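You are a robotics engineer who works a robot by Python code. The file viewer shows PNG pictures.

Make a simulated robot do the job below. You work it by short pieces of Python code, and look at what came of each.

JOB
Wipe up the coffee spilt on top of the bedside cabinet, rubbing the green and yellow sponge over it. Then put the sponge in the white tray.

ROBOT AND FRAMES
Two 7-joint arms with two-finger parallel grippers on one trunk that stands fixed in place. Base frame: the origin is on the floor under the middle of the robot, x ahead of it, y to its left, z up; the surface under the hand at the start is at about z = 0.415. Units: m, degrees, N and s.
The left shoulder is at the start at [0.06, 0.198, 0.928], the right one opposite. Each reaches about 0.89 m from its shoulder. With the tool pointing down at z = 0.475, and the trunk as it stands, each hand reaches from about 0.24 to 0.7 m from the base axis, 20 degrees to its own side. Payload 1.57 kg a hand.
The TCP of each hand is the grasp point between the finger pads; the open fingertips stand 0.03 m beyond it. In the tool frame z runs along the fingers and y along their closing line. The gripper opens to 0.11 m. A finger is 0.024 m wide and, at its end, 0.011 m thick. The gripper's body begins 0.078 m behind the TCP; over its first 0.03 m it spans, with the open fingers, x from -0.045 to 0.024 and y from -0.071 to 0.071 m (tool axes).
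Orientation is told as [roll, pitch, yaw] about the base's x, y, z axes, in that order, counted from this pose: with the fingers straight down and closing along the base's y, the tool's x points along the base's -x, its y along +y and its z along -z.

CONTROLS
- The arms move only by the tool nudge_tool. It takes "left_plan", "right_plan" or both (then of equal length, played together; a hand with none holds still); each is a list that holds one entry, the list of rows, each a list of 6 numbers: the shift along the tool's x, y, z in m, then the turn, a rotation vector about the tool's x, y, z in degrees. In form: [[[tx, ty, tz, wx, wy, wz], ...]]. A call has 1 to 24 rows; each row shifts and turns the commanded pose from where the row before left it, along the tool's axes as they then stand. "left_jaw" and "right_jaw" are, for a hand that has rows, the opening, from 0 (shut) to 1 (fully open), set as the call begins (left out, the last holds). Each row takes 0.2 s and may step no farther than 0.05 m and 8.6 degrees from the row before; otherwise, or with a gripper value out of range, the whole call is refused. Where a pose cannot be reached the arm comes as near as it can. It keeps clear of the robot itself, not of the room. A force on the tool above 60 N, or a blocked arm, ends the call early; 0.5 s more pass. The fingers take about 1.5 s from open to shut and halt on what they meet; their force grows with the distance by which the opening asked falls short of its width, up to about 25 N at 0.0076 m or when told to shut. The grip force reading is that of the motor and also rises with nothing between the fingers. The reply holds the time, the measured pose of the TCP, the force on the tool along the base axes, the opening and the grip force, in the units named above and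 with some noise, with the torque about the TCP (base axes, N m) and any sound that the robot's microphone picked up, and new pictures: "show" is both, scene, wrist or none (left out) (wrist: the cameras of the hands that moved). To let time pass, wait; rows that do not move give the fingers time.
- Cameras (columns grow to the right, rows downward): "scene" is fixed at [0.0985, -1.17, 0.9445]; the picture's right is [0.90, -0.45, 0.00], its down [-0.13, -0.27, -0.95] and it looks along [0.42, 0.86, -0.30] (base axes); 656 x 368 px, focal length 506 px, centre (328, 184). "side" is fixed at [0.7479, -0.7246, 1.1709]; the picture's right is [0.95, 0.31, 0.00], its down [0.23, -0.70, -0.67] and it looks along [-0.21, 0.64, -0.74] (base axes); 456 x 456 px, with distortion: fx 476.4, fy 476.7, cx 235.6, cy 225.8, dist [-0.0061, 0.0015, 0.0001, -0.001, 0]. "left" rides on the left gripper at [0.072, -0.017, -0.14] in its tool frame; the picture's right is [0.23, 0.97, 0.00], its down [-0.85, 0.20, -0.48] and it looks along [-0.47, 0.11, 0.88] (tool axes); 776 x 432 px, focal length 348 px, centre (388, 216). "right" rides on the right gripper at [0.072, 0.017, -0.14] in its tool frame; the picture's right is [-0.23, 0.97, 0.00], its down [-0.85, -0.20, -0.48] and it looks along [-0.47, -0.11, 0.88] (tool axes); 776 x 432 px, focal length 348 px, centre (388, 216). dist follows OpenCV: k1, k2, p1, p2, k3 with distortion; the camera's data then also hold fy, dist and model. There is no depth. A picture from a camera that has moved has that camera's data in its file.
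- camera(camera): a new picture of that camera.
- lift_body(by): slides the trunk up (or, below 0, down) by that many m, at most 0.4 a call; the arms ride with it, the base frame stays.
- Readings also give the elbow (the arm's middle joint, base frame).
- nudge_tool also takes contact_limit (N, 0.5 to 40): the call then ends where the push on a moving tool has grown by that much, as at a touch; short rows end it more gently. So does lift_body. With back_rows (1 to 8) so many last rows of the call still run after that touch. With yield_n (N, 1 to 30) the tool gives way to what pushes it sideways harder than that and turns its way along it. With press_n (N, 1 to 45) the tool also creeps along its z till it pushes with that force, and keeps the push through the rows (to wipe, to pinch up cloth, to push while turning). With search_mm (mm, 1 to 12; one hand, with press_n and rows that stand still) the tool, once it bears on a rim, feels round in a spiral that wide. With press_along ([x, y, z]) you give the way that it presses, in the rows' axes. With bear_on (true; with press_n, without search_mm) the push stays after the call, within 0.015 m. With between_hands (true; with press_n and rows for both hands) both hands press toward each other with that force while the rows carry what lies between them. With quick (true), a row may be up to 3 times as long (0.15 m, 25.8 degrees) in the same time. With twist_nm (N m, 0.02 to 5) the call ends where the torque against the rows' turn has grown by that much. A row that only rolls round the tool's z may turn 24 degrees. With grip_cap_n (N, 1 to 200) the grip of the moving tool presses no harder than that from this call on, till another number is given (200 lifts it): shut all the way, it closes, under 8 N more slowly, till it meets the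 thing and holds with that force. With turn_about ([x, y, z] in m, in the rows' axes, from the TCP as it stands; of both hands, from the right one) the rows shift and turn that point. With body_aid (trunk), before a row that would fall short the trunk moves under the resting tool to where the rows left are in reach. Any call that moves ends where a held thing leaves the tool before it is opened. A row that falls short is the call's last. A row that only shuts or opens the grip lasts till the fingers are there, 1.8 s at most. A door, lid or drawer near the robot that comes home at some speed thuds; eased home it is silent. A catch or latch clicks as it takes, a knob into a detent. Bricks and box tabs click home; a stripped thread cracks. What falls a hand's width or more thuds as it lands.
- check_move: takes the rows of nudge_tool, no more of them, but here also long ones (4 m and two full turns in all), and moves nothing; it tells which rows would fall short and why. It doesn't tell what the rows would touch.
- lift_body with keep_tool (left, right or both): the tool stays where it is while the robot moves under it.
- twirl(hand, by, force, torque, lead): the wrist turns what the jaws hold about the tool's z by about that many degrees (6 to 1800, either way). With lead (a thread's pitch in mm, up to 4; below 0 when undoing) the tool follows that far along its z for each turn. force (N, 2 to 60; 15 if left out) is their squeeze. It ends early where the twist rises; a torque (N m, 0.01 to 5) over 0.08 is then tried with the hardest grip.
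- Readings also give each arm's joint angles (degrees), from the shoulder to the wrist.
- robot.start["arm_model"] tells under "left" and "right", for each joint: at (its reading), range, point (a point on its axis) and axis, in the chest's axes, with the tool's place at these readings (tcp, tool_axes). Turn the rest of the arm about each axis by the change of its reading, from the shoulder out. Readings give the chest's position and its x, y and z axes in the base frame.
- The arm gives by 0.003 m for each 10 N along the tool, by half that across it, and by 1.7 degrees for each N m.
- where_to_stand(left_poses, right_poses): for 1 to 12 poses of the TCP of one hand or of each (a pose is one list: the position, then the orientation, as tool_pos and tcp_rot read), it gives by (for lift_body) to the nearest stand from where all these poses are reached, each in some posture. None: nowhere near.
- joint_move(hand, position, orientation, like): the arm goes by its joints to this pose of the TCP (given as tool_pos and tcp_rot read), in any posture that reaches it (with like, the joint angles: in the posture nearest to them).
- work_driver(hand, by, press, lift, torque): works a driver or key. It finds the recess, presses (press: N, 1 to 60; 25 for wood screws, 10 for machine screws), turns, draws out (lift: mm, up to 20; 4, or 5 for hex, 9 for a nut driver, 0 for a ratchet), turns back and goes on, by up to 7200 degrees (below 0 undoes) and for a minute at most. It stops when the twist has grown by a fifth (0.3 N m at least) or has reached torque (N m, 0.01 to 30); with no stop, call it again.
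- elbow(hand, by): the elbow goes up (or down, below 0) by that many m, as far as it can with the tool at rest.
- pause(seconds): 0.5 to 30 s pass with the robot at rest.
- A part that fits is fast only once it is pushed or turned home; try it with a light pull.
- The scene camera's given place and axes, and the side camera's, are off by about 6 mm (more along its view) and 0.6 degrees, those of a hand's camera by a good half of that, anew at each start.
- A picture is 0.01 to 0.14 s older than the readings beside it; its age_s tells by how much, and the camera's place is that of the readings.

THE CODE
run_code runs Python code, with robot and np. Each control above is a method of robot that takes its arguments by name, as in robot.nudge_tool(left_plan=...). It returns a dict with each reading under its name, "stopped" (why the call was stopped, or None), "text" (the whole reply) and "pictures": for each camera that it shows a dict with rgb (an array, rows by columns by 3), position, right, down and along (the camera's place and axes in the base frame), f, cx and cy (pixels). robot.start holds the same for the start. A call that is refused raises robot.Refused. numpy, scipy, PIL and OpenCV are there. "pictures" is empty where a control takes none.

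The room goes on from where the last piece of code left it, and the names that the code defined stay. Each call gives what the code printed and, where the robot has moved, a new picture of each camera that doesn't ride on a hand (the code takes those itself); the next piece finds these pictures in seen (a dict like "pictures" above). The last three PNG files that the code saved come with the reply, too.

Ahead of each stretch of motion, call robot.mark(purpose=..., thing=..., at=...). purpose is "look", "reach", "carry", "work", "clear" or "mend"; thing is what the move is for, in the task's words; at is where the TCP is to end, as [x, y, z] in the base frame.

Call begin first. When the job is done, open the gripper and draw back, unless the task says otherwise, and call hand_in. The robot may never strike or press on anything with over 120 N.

Request:
begin()

```text
The code runs in /workdir/runs/start0.
t: 0.0
left_tool_pos: [0.4404, 0.1402, 0.7066]
left_tcp_rot: [0.0, 0.0, 0.0]
left_ft_force: [-0.4, -0.6, 0.6]
left_moment: [-0.03, 0.02, -0.02]
left_opening: 0.1098
left_finger_force: 0.0
left_joint angles: [-31.7, 28.5, -25.1, 120.2, -13.4, 37.6, 19.9]
left_elbow: [0.2154, 0.2131, 1.196]
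right_tool_pos: [0.5225, -0.2672, 0.7094]
right_tcp_rot: [0.1, 0.1, 0.1]
right_ft_force: [-0.4, 0.2, -0.8]
right_moment: [0.0, -0.04, 0.01]
right_opening: 0.1099
right_finger_force: 0.1
right_joint angles: [-5.3, 32.2, -15.4, 100.5, -16.3, 46.6, 3.5]
right_elbow: [0.2534, -0.2757, 1.1575]
trunk travel left (down, up): [-0.376, 0.214]
chest position: [0.0024, 0.0003, 0.9275]
chest axes: [[1.0, -0.0002, -0.0018], [0.0002, 1.0, 0.0003], [0.0018, -0.0003, 1.0]]
at 0 s; pictures: scene, side
```

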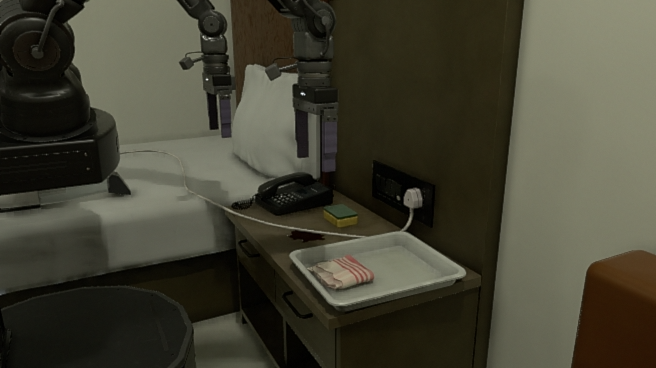

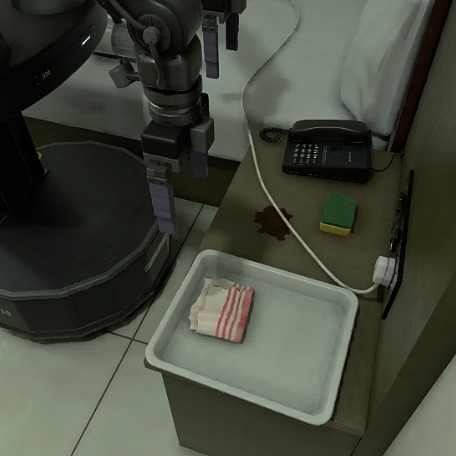

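```python
from PIL import Image
import cv2
print(robot.start.keys())
print(robot.start['arm_model'])
P={}
for c in ['scene','side','left','right']:
    r=robot.camera(camera=c)
    P[c]=r['pictures'][c]
    print(c,{k:v for k,v in P[c].items() if k!='rgb'})
def up(p,box,s,name,gain=1.5):
    im=p['rgb'][box[1]:box[3],box[0]:box[2]]
    im=np.clip(255*(im/255.)**(1/gain),0,255).astype(np.uint8)
    Image.fromarray(im).resize((im.shape[1]*s,im.shape[0]*s),Image.BICUBIC).save(name)
up(P['scene'],(100,120,500,340),3,'a.png')
up(P['side'],(140,90,440,440),3,'b.png')
up(P['right'],(0,0,776,432),2,'c.png')
```

```text
dict_keys(['stopped', 'text', 't', 'left_tool_pos', 'left_tcp_rot', 'left_ft_force', 'left_moment', 'left_opening', 'left_finger_force', 'left_joint angles', 'left_elbow', 'right_tool_pos', 'right_tcp_rot', 'right_ft_force', 'right_moment', 'right_opening', 'right_finger_force', 'right_joint angles', 'right_elbow', 'trunk travel left (down, up)', 'chest position', 'chest axes', 'pictures', 'arm_model'])
{'left': {'at': [-31.67, 28.45, -25.08, 120.23, -13.45, 37.56, 19.91], 'range': [[-129.0, 129.0], [-84.0, 118.0], [-147.0, 147.0], [2.0, 147.0], [-164.0, 164.0], [-81.0, 81.0], [-172.0, 172.0]], 'point': [[0.0586, 0.1437, -0.1503], [0.0583, 0.1987, 0.0003], [0.0956, 0.2049, 0.0846], [0.2152, 0.212, 0.2674], [0.3058, 0.1882, 0.2041], [0.4368, 0.1408, 0.0239], [0.437, 0.1407, -0.0461]], 'axis': [[-0.0017, 0.3432, 0.9393], [0.5255, 0.7994, -0.2911], [-0.4038, -0.0668, -0.9124], [0.1585, 0.9771, -0.1417], [-0.5752, 0.208, 0.7912], [0.3408, 0.9402, 0.0005], [-0.0027, 0.0004, 1.0]], 'slides': [False, False, False, False, False, False, False], 'tcp': [0.4375, 0.1407, -0.2191], 'tool_axes': [[-1.0, 0.0002, -0.0027], [0.0002, 1.0, -0.0004], [0.0027, -0.0004, -1.0]]}, 'right':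 {'at': [-5.32, 32.21, -15.36, 100.51, -16.26, 46.62, 3.48], 'range': [[-129.0, 129.0], [-84.0, 118.0], [-147.0, 147.0], [2.0, 147.0], [-164.0, 164.0], [-81.0, 81.0], [-172.0, 172.0]], 'point': [[0.0586, -0.1432, -0.1502], [0.0583, -0.1981, 0.0004], [0.1072, -0.2206, 0.0755], [0.2515, -0.2731, 0.2311], [0.3538, -0.277, 0.1829], [0.5195, -0.2671, 0.0269], [0.5197, -0.2671, -0.0431]], 'axis': [[0.0017, 0.3426, -0.9395], [-0.0934, 0.9354, 0.3409], [0.5293, -0.2434, 0.8128], [0.1334, 0.9699, 0.2036], [0.7273, 0.0438, -0.6849], [-0.0605, 0.9982, -0.0005], [0.0027, -0.0003, -1.0]], 'slides': [False, False, False, False, False, False, False], 'tcp': [0.5201, -0.2671, -0.2161], 'tool_axes': [[-1.0, 0.0001, -0.0027], [0.0001, 1.0, -0.0003], [0.0027, -0.0003, -1.0]]}}
scene {'position': array([ 0.0985, -1.17  ,  0.9445]), 'right': array([ 0.8955, -0.445 ,  0.    ]), 'down': array([-0.1321, -0.2657, -0.955 ]), 'along': array([ 0.425 ,  0.8552, -0.2967]), 'f': 505.5, 'cx': 328.0, 'cy': 184.0, 'age_s': 0.08}
side {'position': array([ 0.7479, -0.7246,  1.1709]), 'right': array([0.95  , 0.3123, 0.    ]), 'down': array([ 0.231 , -0.7027, -0.6729]), 'along': array([-0.2101,  0.6392, -0.7397]), 'f': 476.4, 'cx': 235.6, 'cy': 225.8, 'fy': 476.7, 'dist': array([-0.0061,  0.0015,  0.0001, -0.001 ,  0.    ]), 'model': 'radial', 'age_s': 0.101}
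left {'position': array([0.368 , 0.1227, 0.8466]), 'right': array([-0.2274,  0.9738,  0.0018]), 'down': array([0.8564, 0.1992, 0.4764]), 'along': array([ 0.4636,  0.11  , -0.8792]), 'f': 348.3, 'cx': 388.0, 'cy': 216.0, 'age_s': 0.086}
right {'position': array([ 0.4511, -0.2516,  0.8494]), 'right': array([ 2.274e-01,  9.738e-01, -7.000e-04]), 'down': array([ 0.8546, -0.1994,  0.4794]), 'along': array([ 0.4667, -0.1096, -0.8776]), 'f': 348.3, 'cx': 388.0, 'cy': 216.0, 'age_s': 0.089}
at 0 s; pictures: a.png, b.png, c.png
```

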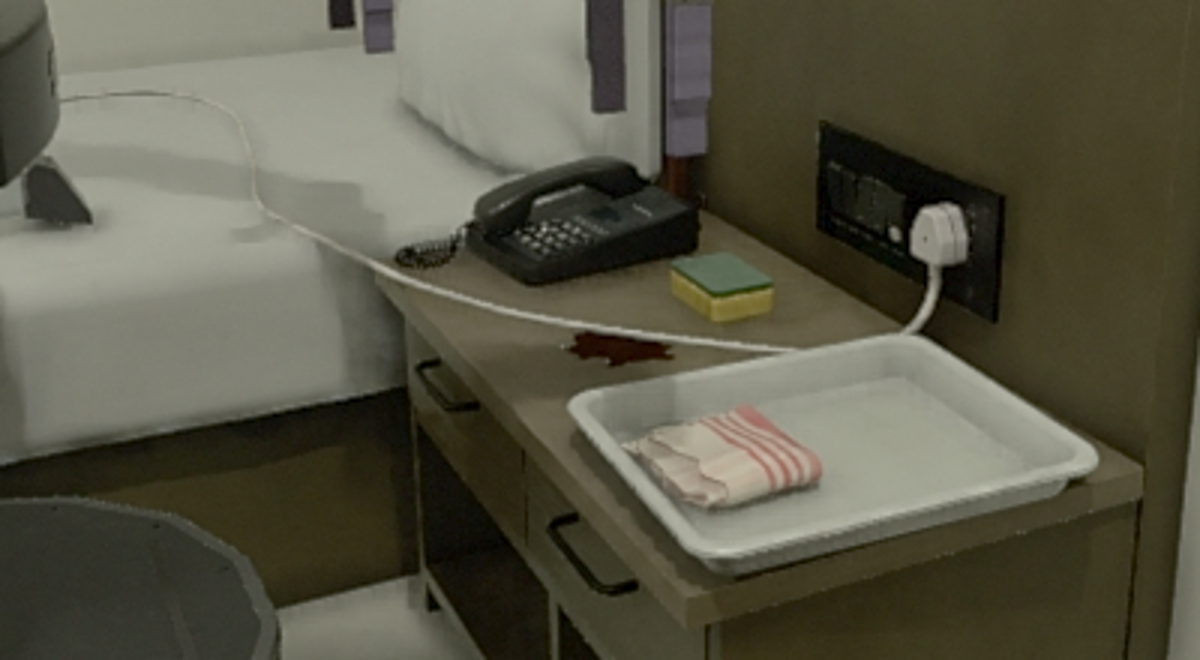

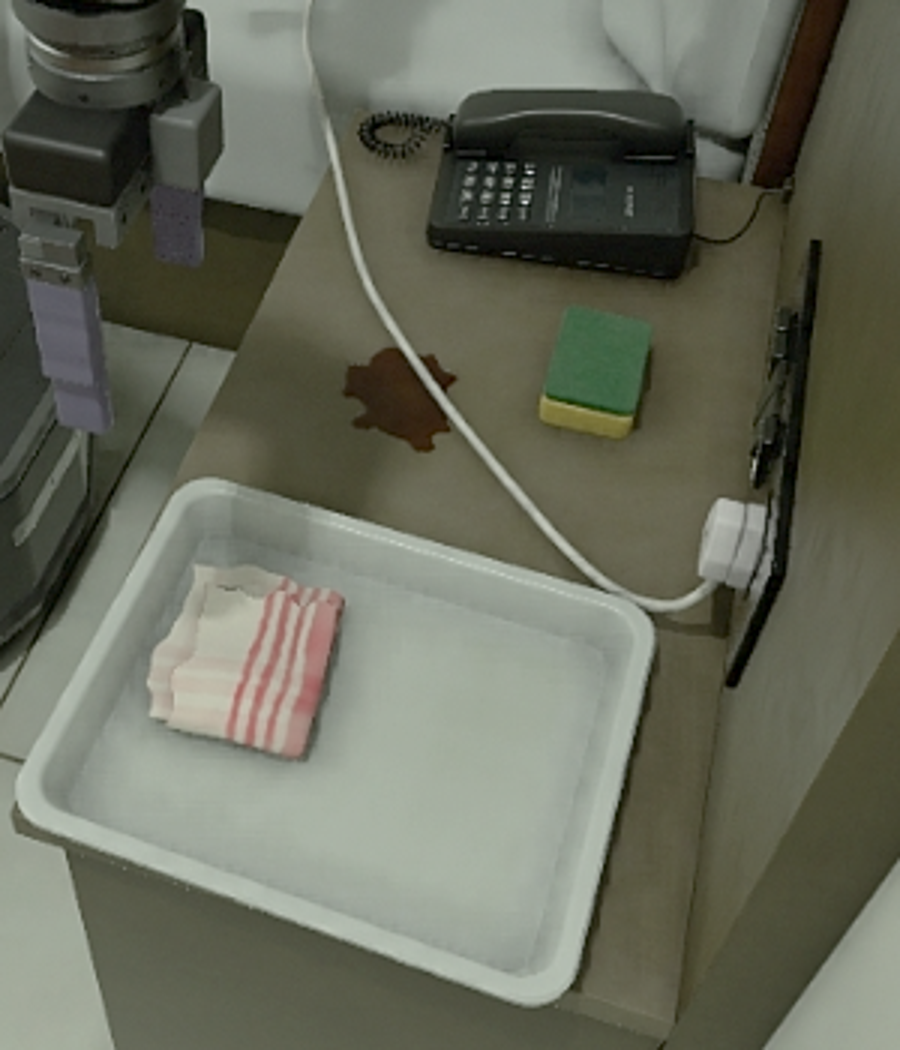

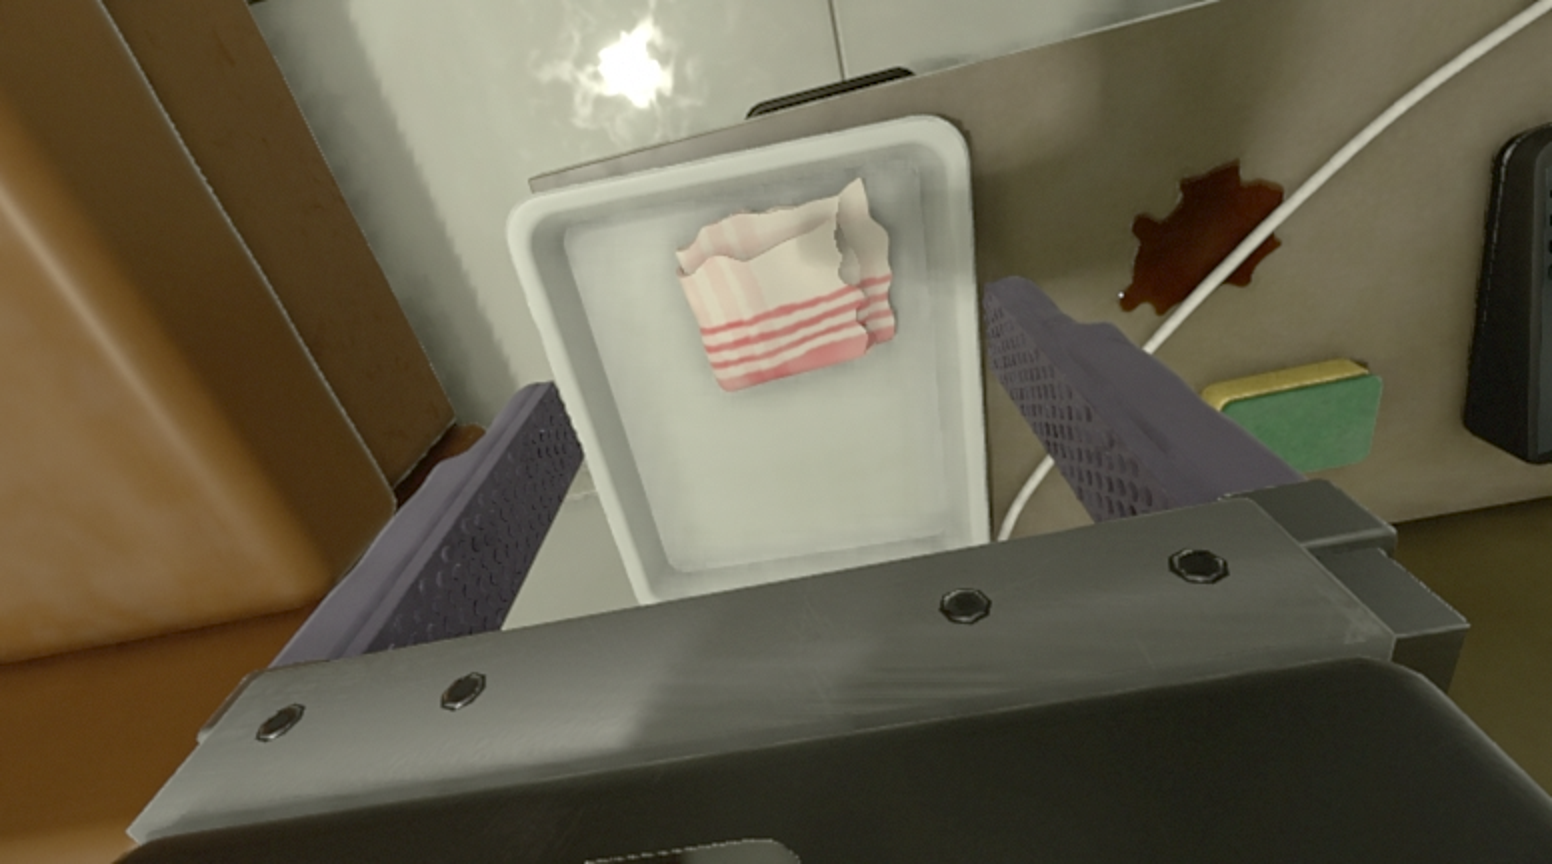

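```python
up(P['left'],(0,0,776,432),2,'a.png')
up(P['scene'],(0,0,656,368),2,'b.png')
up(P['side'],(0,0,456,456),2,'c.png')
```

```text
at 0 s; pictures: a.png, b.png, c.png
```

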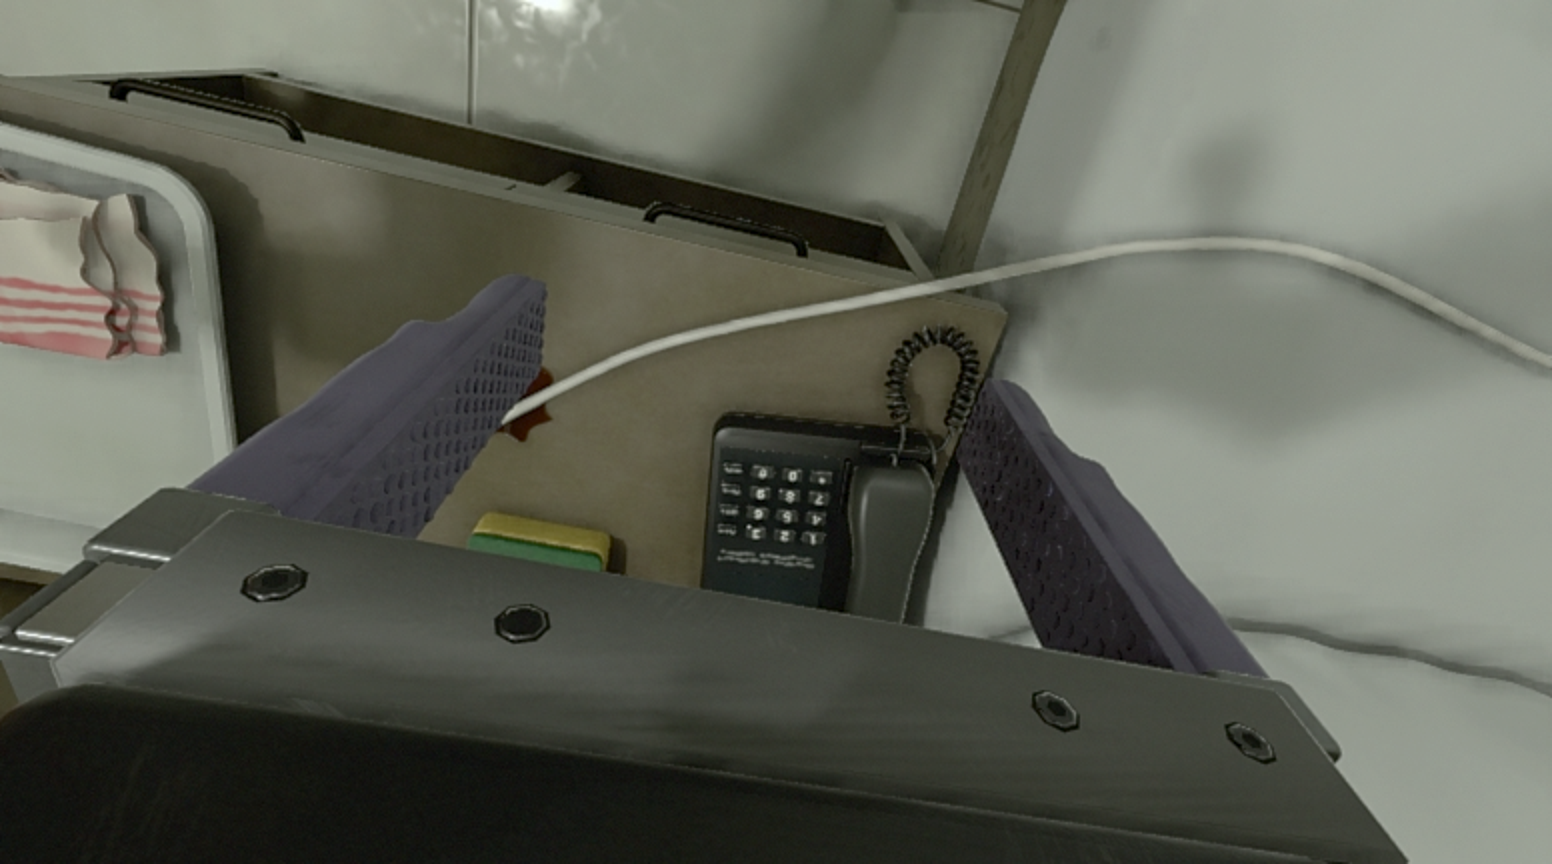

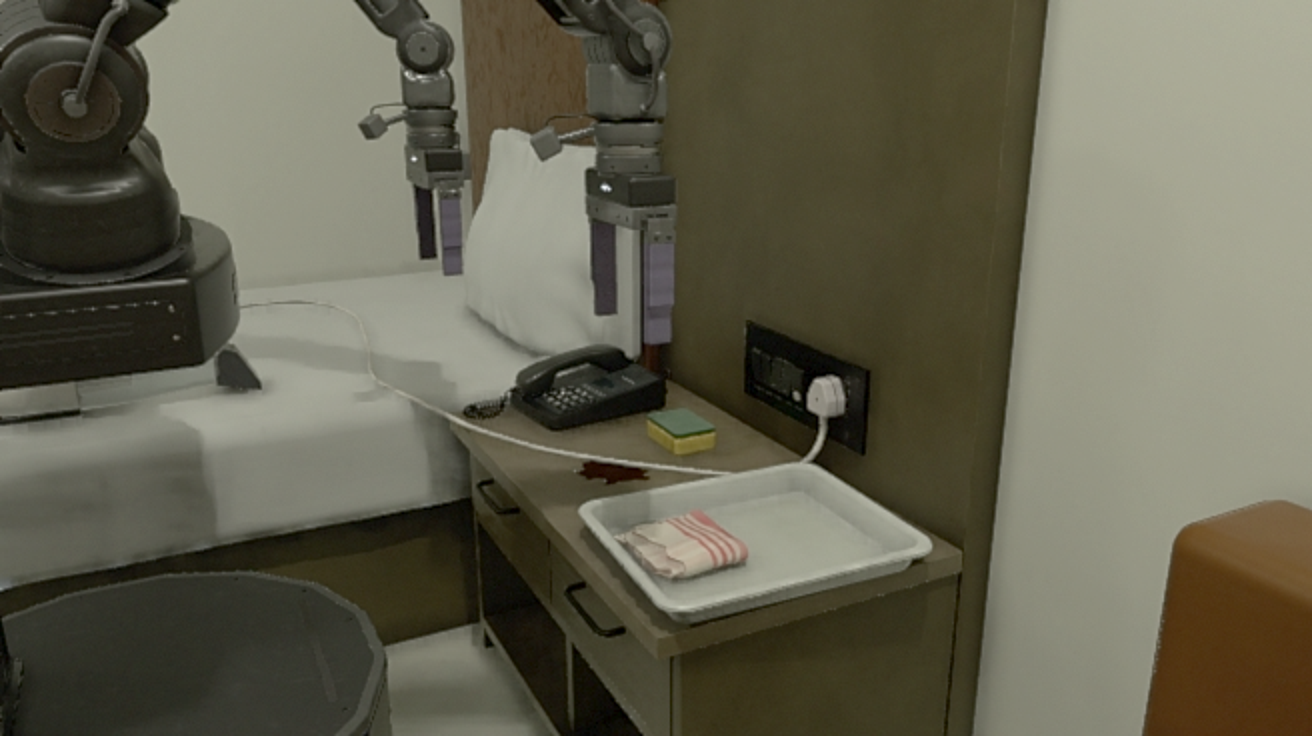

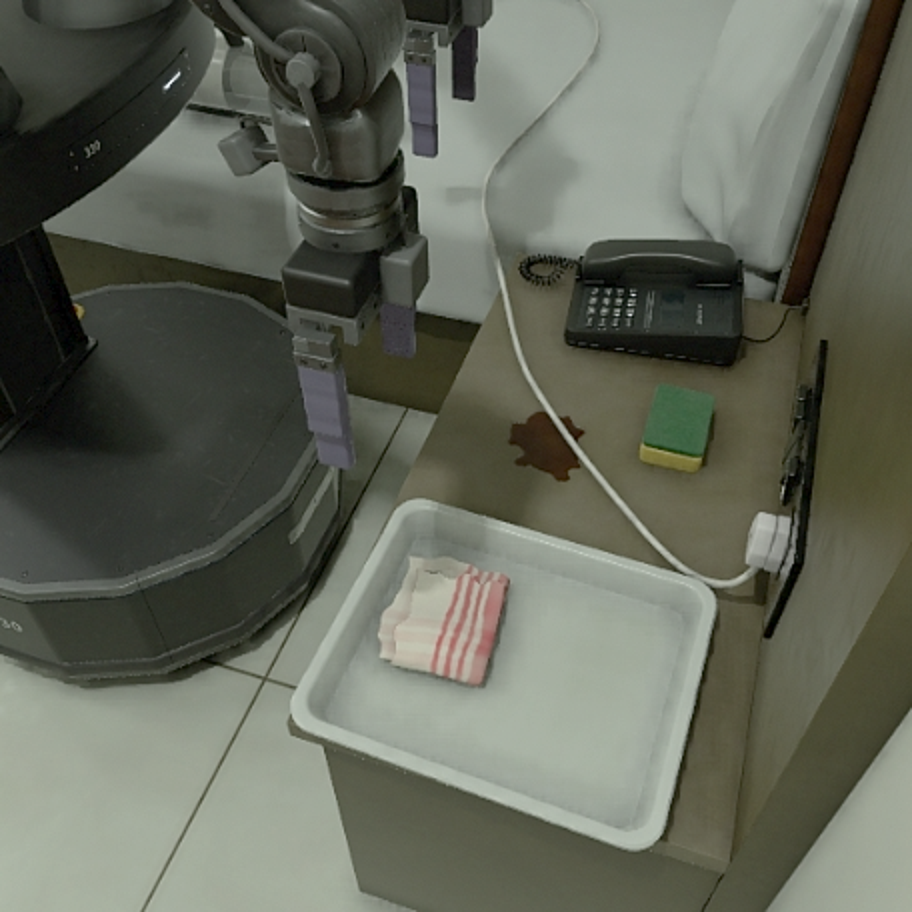

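```python
def ray(p,u,v):
    fy=p.get('fy',p['f'])
    if 'dist' in p:
        K=np.array([[p['f'],0,p['cx']],[0,fy,p['cy']],[0,0,1]])
        x,y=cv2.undistortPoints(np.array([[[u,v]]],float),K,np.array(p['dist'],float))[0,0]
    else: x,y=(u-p['cx'])/p['f'],(v-p['cy'])/fy
    d=np.array(p['along'])+x*np.array(p['right'])+y*np.array(p['down'])
    return np.array(p['position']),d/np.linalg.norm(d)
def onz(p,u,v,z):
    o,d=ray(p,u,v); return o+d*(z-o[2])/d[2]
def proj(p,X):
    X=np.atleast_2d(X)-p['position']
    z=X@p['along']; x=X@p['right']/z; y=X@p['down']/z
    if 'dist' in p:
        k1,k2,p1,p2,k3=p['dist']; r2=x*x+y*y; s=1+k1*r2+k2*r2**2
        x,y=x*s+2*p1*x*y+p2*(r2+2*x*x), y*s+p1*(r2+2*y*y)+2*p2*x*y
    return np.stack([p['cx']+p['f']*x,p['cy']+p.get('fy',p['f'])*y],1)
def tri(obs):
    A=np.zeros((3,3));b=np.zeros(3)
    rs=[ray(*o) for o in obs]
    for o,d in rs:
        M=np.eye(3)-np.outer(d,d);A+=M;b+=M@o
    X=np.linalg.solve(A,b)
    return X.round(4),[round(float(np.linalg.norm(np.cross(X-o,d))),4) for o,d in rs]
def grid(p,box,s,name,gain=1.5,step=10):
    im=p['rgb'][box[1]:box[3],box[0]:box[2]]
    im=np.clip(255*(im/255.)**(1/gain),0,255).astype(np.uint8)
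    im=cv2.resize(im,None,fx=s,fy=s,interpolation=cv2.INTER_CUBIC)
    for u in range((box[0]//step+1)*step,box[2],step):
        x=int((u-box[0]+.5)*s); cv2.line(im,(x,0),(x,8),(255,255,0),1); cv2.putText(im,str(u),(x-12,20),0,.38,(255,255,0),1)
    for v in range((box[1]//step+1)*step,box[3],step):
        y=int((v-box[1]+.5)*s); cv2.line(im,(0,y),(8,y),(255,255,0),1); cv2.putText(im,str(v),(10,y+4),0,.38,(255,255,0),1)
    Image.fromarray(im).save(name)
grid(P['scene'],(270,185,390,255),10,'a.png')
grid(P['side'],(240,175,370,260),10,'b.png')
grid(P['right'],(540,60,720,250),6,'c.png')
```

```text
at 0 s; pictures: a.png, b.png, c.png
```

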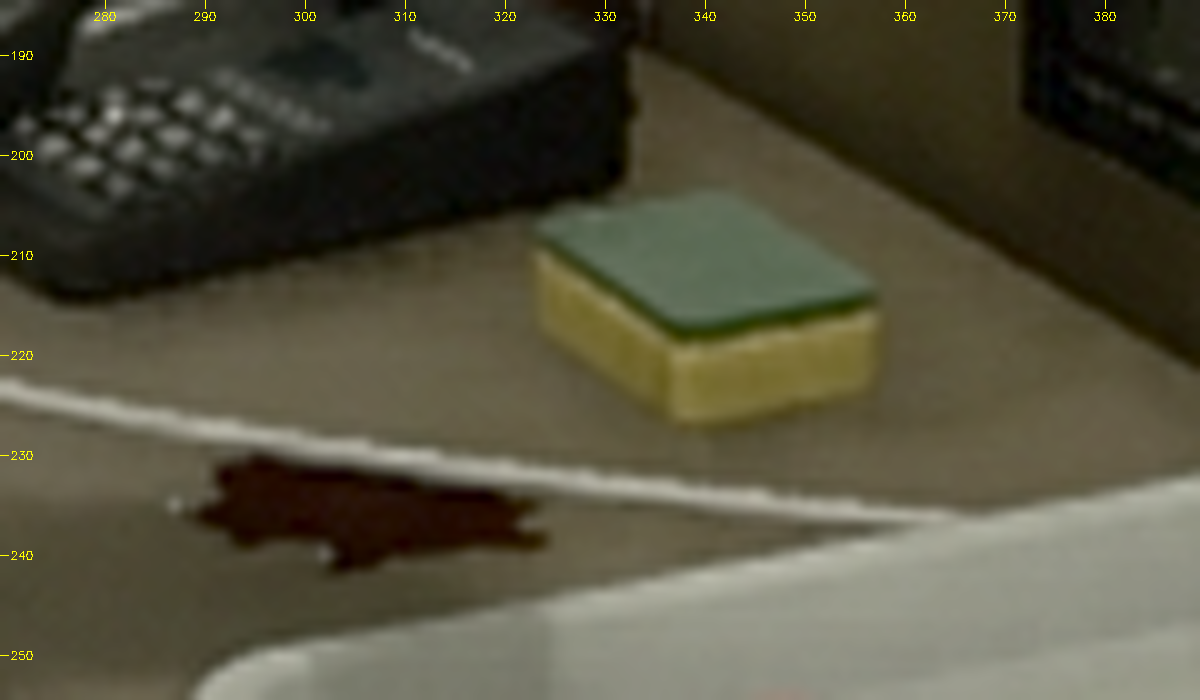

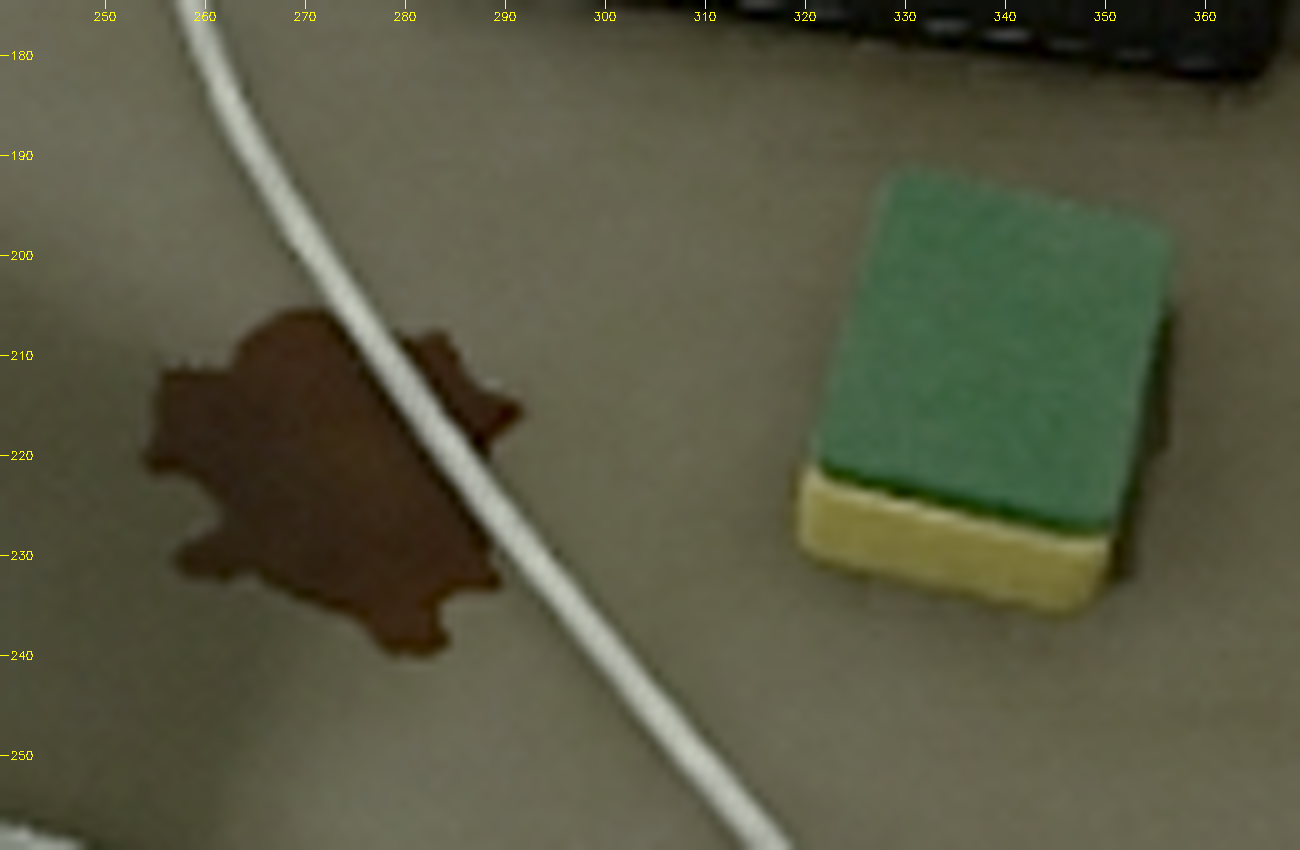

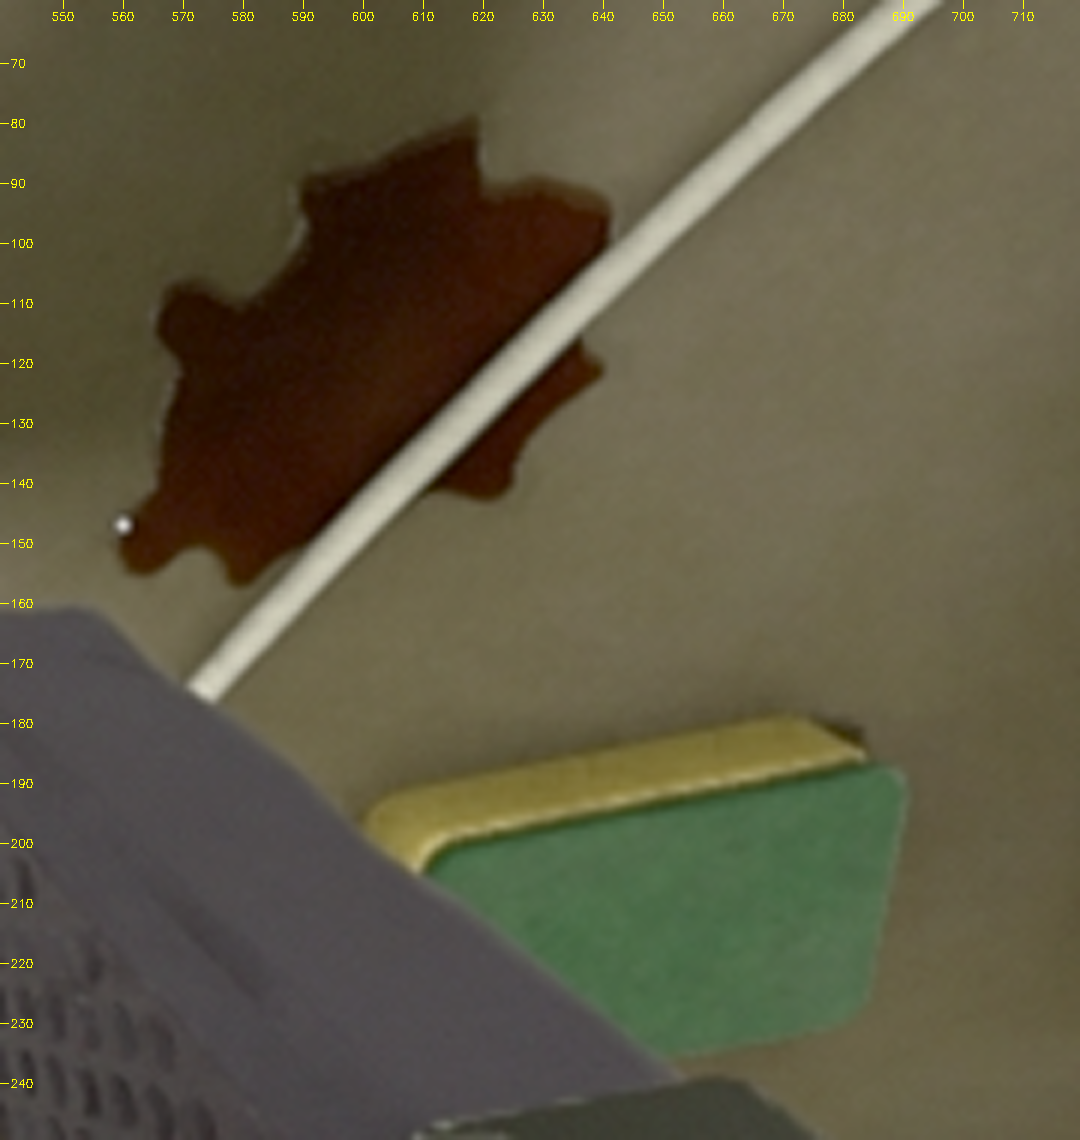

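```python
S,D,L,R=P['scene'],P['side'],P['left'],P['right']
print('spill pts')
print(tri([(D,291.5,215.5),(R,623,142),(L,523/2,441/2)]))
print(tri([(D,283.5,208),(R,640,121),(L,552/2,419/2)]))
print(tri([(D,282,240),(R,561,154),(S,324,238.5)]))
print(tri([(D,256,211.5),(R,618.5,79)]))
print(tri([(D,257,231),(R,568,107),(S,303,241.5)]))
print('sponge top corners')
for o in [[(D,328.5,190.5),(R,691,186),(S,322.5,206)],[(D,357.5,197),(R,683,229),(S,342,203)],[(D,320.5,220.5),(R,611,201),(S,337,217.5)],[(D,350.5,227.5),(S,358,213.5)]]:
    print(tri(o),[onz(*a,0.445).round(3) for a in o])
def top(p,z,x0=0.35,x1=0.9,y0=-0.5,y1=0.45,res=0.001):
    xs=np.arange(x1,x0,-res); ys=np.arange(y1,y0,-res)
    X,Y=np.meshgrid(xs,ys,indexing='ij')
    uv=proj(p,np.stack([X.ravel(),Y.ravel(),np.full(X.size,z)],1)).astype(np.float32)
    im=cv2.remap(p['rgb'],uv[:,0].reshape(X.shape),uv[:,1].reshape(X.shape),cv2.INTER_CUBIC)
    im=np.clip(255*(im/255.)**(1/1.5),0,255).astype(np.uint8)
    for x in np.arange(np.ceil(x0/.05)*.05,x1,.05):
        r=int(round((x1-x)/res)); cv2.putText(im,'%.2f'%x,(0,r+4),0,.4,(255,255,0),1)
        for y in np.arange(np.ceil(y0/.05)*.05,y1,.05):
            c=int(round((y1-y)/res)); cv2.drawMarker(im,(c,r),(0,255,255),0,5)
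    for y in np.arange(np.ceil(y0/.05)*.05,y1,.05):
        c=int(round((y1-y)/res)); cv2.putText(im,'%.2f'%y,(c-16,12),0,.4,(255,255,0),1)
    return im
Image.fromarray(np.vstack([top(D,.415),top(S,.415)])).save('a.png')
Image.fromarray(np.vstack([top(L,.415),top(R,.415)])).save('b.png')
```

```text
spill pts
(array([0.6421, 0.0036, 0.4152]), [0.0064, 0.0057, 0.0009])
(array([0.6197, 0.0219, 0.4144]), [0.0069, 0.0058, 0.0014])
(array([ 0.6382, -0.0701,  0.4135]), [0.006, 0.0064, 0.0044])
(array([ 0.5634, -0.0044,  0.4092]), [0.0059, 0.0059])
(array([ 0.5809, -0.0613,  0.412 ]), [0.0058, 0.0056, 0.0036])
sponge top corners
(array([0.7034, 0.0732, 0.4474]), [0.006, 0.0056, 0.0045]) [array([0.704, 0.067, 0.445]), array([0.711, 0.08 , 0.445]), array([0.703, 0.083, 0.445])]
(array([0.7676, 0.0737, 0.4469]), [0.0063, 0.006, 0.0043]) [array([0.768, 0.066, 0.445]), array([0.776, 0.081, 0.445]), array([0.767, 0.081, 0.445])]
(array([ 0.7042, -0.0191,  0.4437]), [0.0055, 0.0058, 0.0055]) [array([ 0.705, -0.028,  0.445]), array([ 0.71 , -0.016,  0.445]), array([ 0.698, -0.019,  0.445])]
(array([ 0.7653, -0.0234,  0.4446]), [0.0038, 0.0038]) [array([ 0.768, -0.028,  0.445]), array([ 0.765, -0.017,  0.445])]
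at 0 s; pictures: a.png, b.png
```

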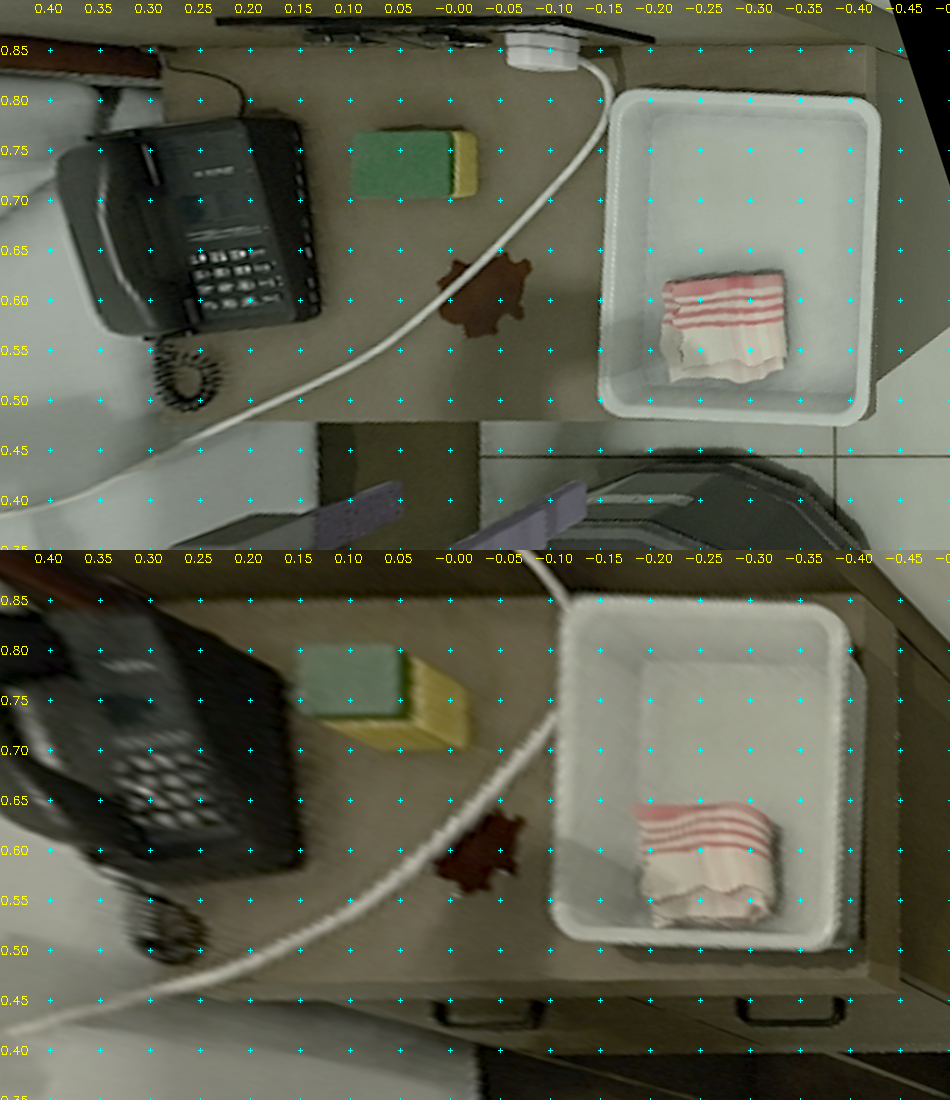

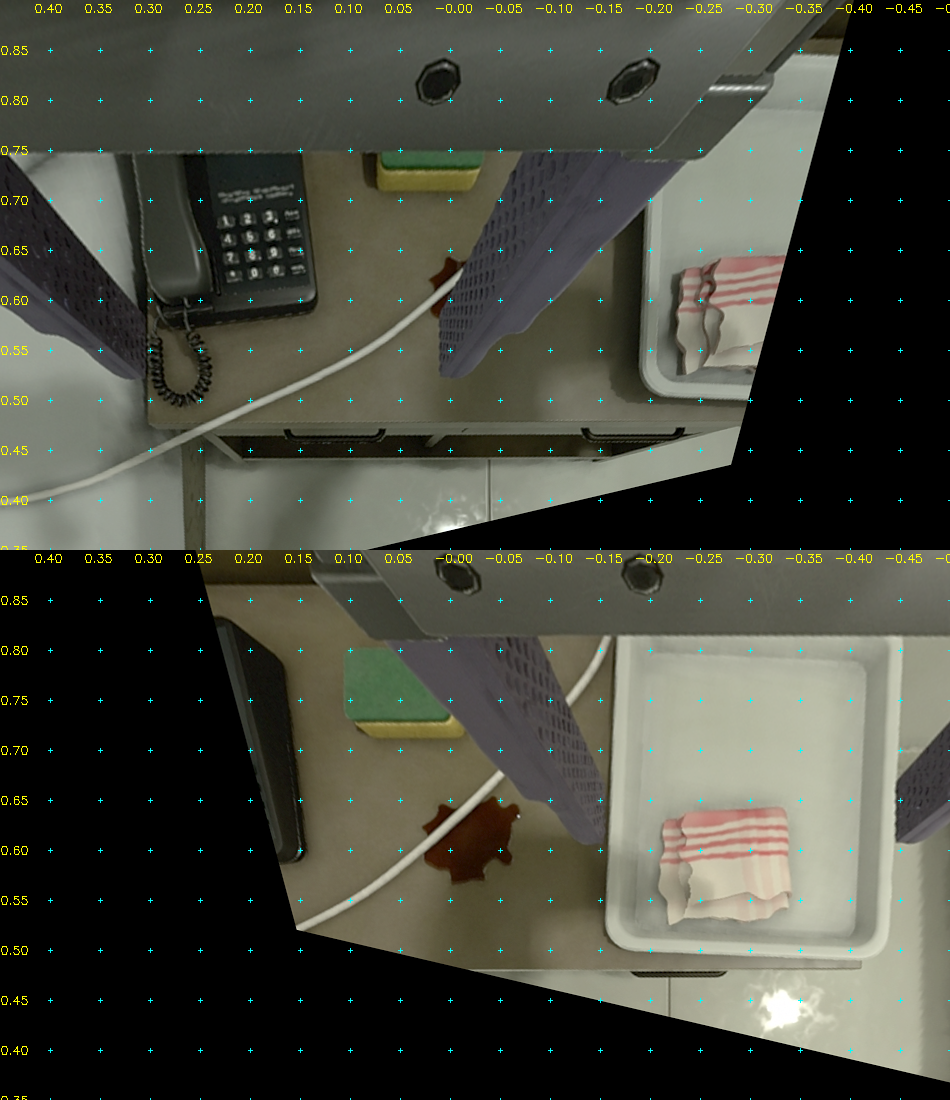

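```python
from scipy.spatial.transform import Rotation as Ro, Slerp
R0=np.diag([-1.,1,-1])
def Rm(rpy): return Ro.from_euler('xyz',rpy,degrees=True).as_matrix()@R0
for th in [15,20,25,30,35,40]:
    z=Rm([0,-th,0])[:,2]
    tcp=np.array([0.744,0.026,0.431])-0.03*z
    poses=[list(tcp)+[0,-th,0],[0.55,-0.07,0.457,0,-th,40],[0.62,0.0,0.457,0,-th,40],[0.70,-0.31,0.46,0,-th,0]]
    r=robot.where_to_stand(right_poses=[[float(a) for a in p] for p in poses])
    print(th,tcp.round(3),r['text'])
grid(L,(215,240,335,300),10,'a.png')
grid(S,(0,130,200,230),6,'b.png')
grid(D,(70,0,320,130),5,'c.png')
```

```text
15 [0.736 0.026 0.46 ] by: None
20 [0.734 0.026 0.459] by: None
25 [0.731 0.026 0.458] by: -0.2
30 [0.729 0.026 0.457] by: -0.2
35 [0.727 0.026 0.456] by: -0.2
40 [0.725 0.026 0.454] by: -0.2
at 0 s; pictures: scene, side, a.png, b.png, c.png
```

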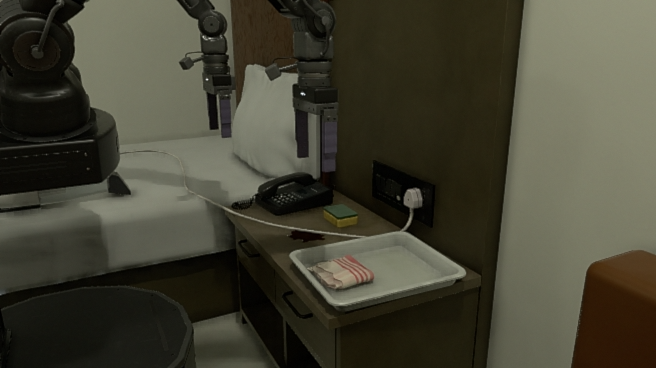

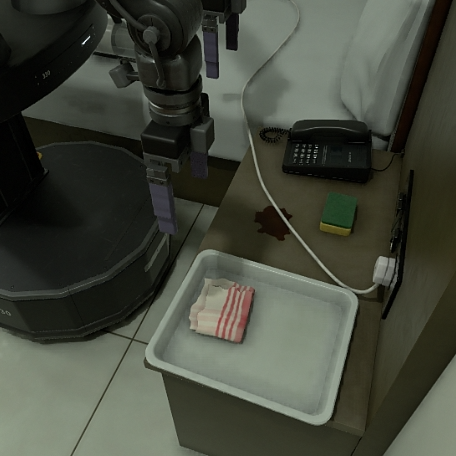

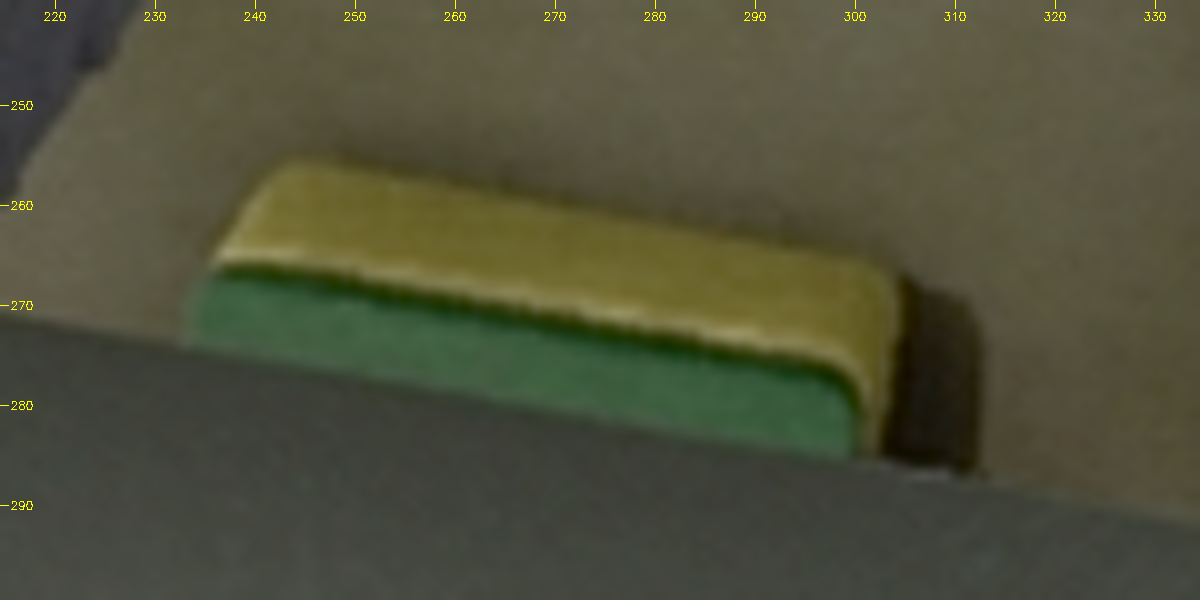

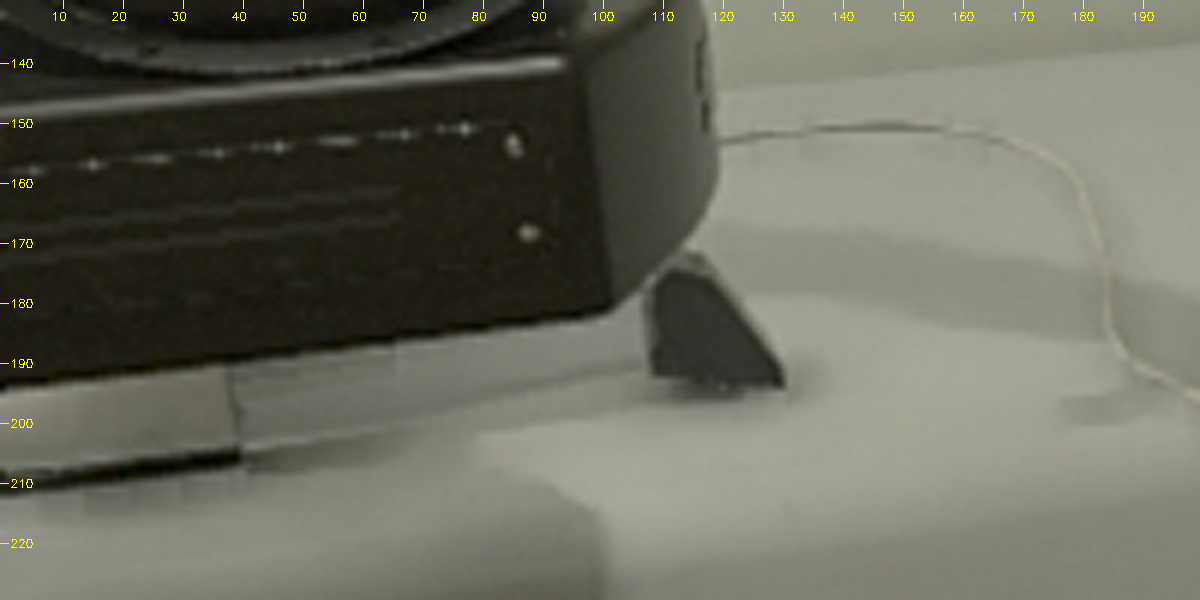

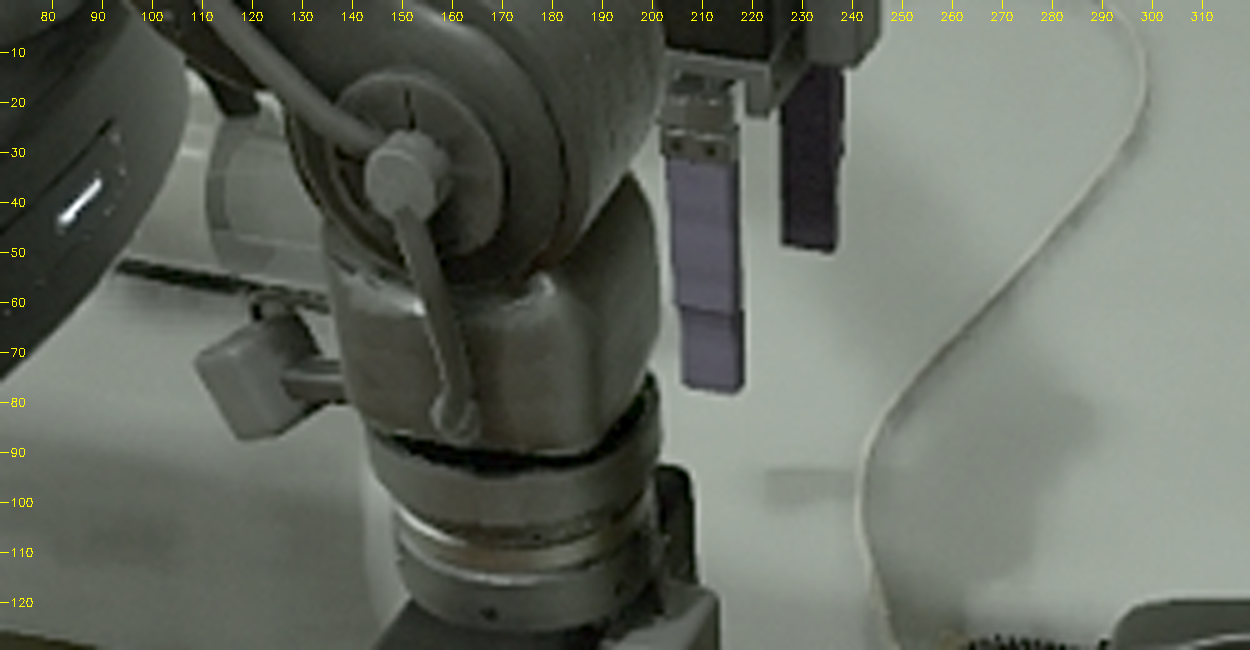

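```python
from scipy.optimize import least_squares
AM=robot.start['arm_model']
def fk(h,q,dz=0,full=False):
    m=AM[h]; T=np.eye(4); pts=[]
    for i in range(7):
        p=np.array(m['point'][i]); a=np.array(m['axis'][i])
        pts.append(T[:3,:3]@p+T[:3,3])
        Rr=Ro.from_rotvec(a*np.radians(q[i]-m['at'][i])).as_matrix()
        Ti=np.eye(4);Ti[:3,:3]=Rr;Ti[:3,3]=p-Rr@p; T=T@Ti
    c=np.array(robot.start['chest position'])+[0,0,dz]
    pos=T[:3,:3]@np.array(m['tcp'])+T[:3,3]+c; Rt=T[:3,:3]@np.array(m['tool_axes']).T
    return (pos,Rt,np.array(pts)+c) if full else (pos,Rt)
def ik(h,pos,rpy,dz,q0=None):
    m=AM[h]; q0=np.array(m['at'] if q0 is None else q0); rg=np.array(m['range'])
    def f(q):
        p,Rt=fk(h,q,dz)
        return np.r_[(p-pos)*1000,np.degrees(Ro.from_matrix(Rt.T@Rm(rpy)).as_rotvec())*3,(q-q0)*0.02]
    s=least_squares(f,q0,bounds=(rg[:,0],rg[:,1]))
    return s.x.round(0),round(float(np.linalg.norm(s.fun[:3])),1)
for th in [25,30,35,40]:
    z=Rm([0,-th,0])[:,2]
    tcp=np.array([0.744,0.026,0.431])-0.03*z
    for dz in [0,-.1,-.15,-.2]:
        print(th,dz,ik('right',tcp,[0,-th,0],dz))
print([onz(L,*a).round(4) for a in [(242.5,254.5,.415),(305.5,266,.415),(236,265,.44),(302,275,.44),(235,267.5,.445),(300,277.5,.445)]])
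print([onz(R,*a).round(4) for a in [(600,193,.415),(675,178,.415),(611,201,.445),(691,186,.445),(683,229,.445)]])
def rows_to(p0,Ra,wps,step=0.03,ang=6):
    # wps: list of (pos,rpy[,n]) ; straight pieces
    rows=[];p=np.array(p0,float);Rc=Ra.copy()
    for w in wps:
        p1=np.array(w[0],float);R1=Rm(w[1])
        rv=Ro.from_matrix(Rc.T@R1).as_rotvec()
        n=w[2] if len(w)>2 else max(1,int(np.ceil(max(np.linalg.norm(p1-p)/step,np.degrees(np.linalg.norm(rv))/ang))))
        d=(p1-p)/n
        for i in range(n):
            rows.append([float(a) for a in np.r_[Rc.T@d,np.degrees(rv/n)]])
            Rc=Rc@Ro.from_rotvec(rv/n).as_matrix()
        p=p1
    return rows
st=robot.start
rows=rows_to(st['right_tool_pos'],Rm(st['right_tcp_rot']),[([0.689,0.026,0.53],[0,-30,0]),([0.729,0.026,0.457],[0,-30,0])])
print(robot.check_move(right_plan=[rows])['text'])
```

```text
25 0 (array([-14., 112., -17.,  13., -18.,  37.,  32.]), 6.4)
25 -0.1 (array([-23.,  90., -18.,  40., -16.,  34.,  33.]), 0.0)
25 -0.15 (array([-25.,  83., -18.,  47., -16.,  36.,  33.]), 0.0)
25 -0.2 (array([-27.,  77., -18.,  51., -17.,  39.,  32.]), 0.0)
30 0 (array([-17., 110., -22.,  21., -19.,  30.,  38.]), 0.1)
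30 -0.1 (array([-27.,  88., -25.,  51., -14.,  24.,  38.]), 0.0)
30 -0.15 (array([-30.,  81., -24.,  56., -15.,  26.,  37.]), 0.0)
30 -0.2 (array([-31.,  74., -23.,  60., -16.,  29.,  36.]), 0.0)
35 0 (array([-24., 107., -33.,  36., -13.,  17.,  46.]), 0.0)
35 -0.1 (array([-33.,  89., -33.,  58.,  -8.,  14.,  40.]), 0.0)
35 -0.15 (array([-35.,  81., -32.,  63., -10.,  16.,  39.]), 0.0)
35 -0.2 (array([-37.,  74., -30.,  67., -13.,  20.,  38.]), 0.0)
40 0 (array([-31., 109., -46.,  43.,  -0.,   8.,  48.]), 0.0)
40 -0.1 (array([-39.,  92., -41.,  63.,   2.,   6.,  38.]), 0.0)
40 -0.15 (array([-41.,  84., -40.,  69.,  -1.,   8.,  37.]), 0.0)
40 -0.2 (array([-43.,  77., -38.,  72.,  -5.,  11.,  38.]), 0.0)
[array([ 0.7088, -0.0207,  0.415 ]), array([0.7087, 0.0737, 0.415 ]), array([ 0.7098, -0.0208,  0.44  ]), array([0.7063, 0.0735, 0.44  ]), array([ 0.7104, -0.0203,  0.445 ]), array([0.7074, 0.0718, 0.445 ])]
[array([ 0.7131, -0.0146,  0.415 ]), array([0.7129, 0.082 , 0.415 ]), array([ 0.7101, -0.0165,  0.445 ]), array([0.711 , 0.0803, 0.445 ]), array([0.776 , 0.0811, 0.445 ])]
every row is in reach
at 0 s; pictures: scene, side
```

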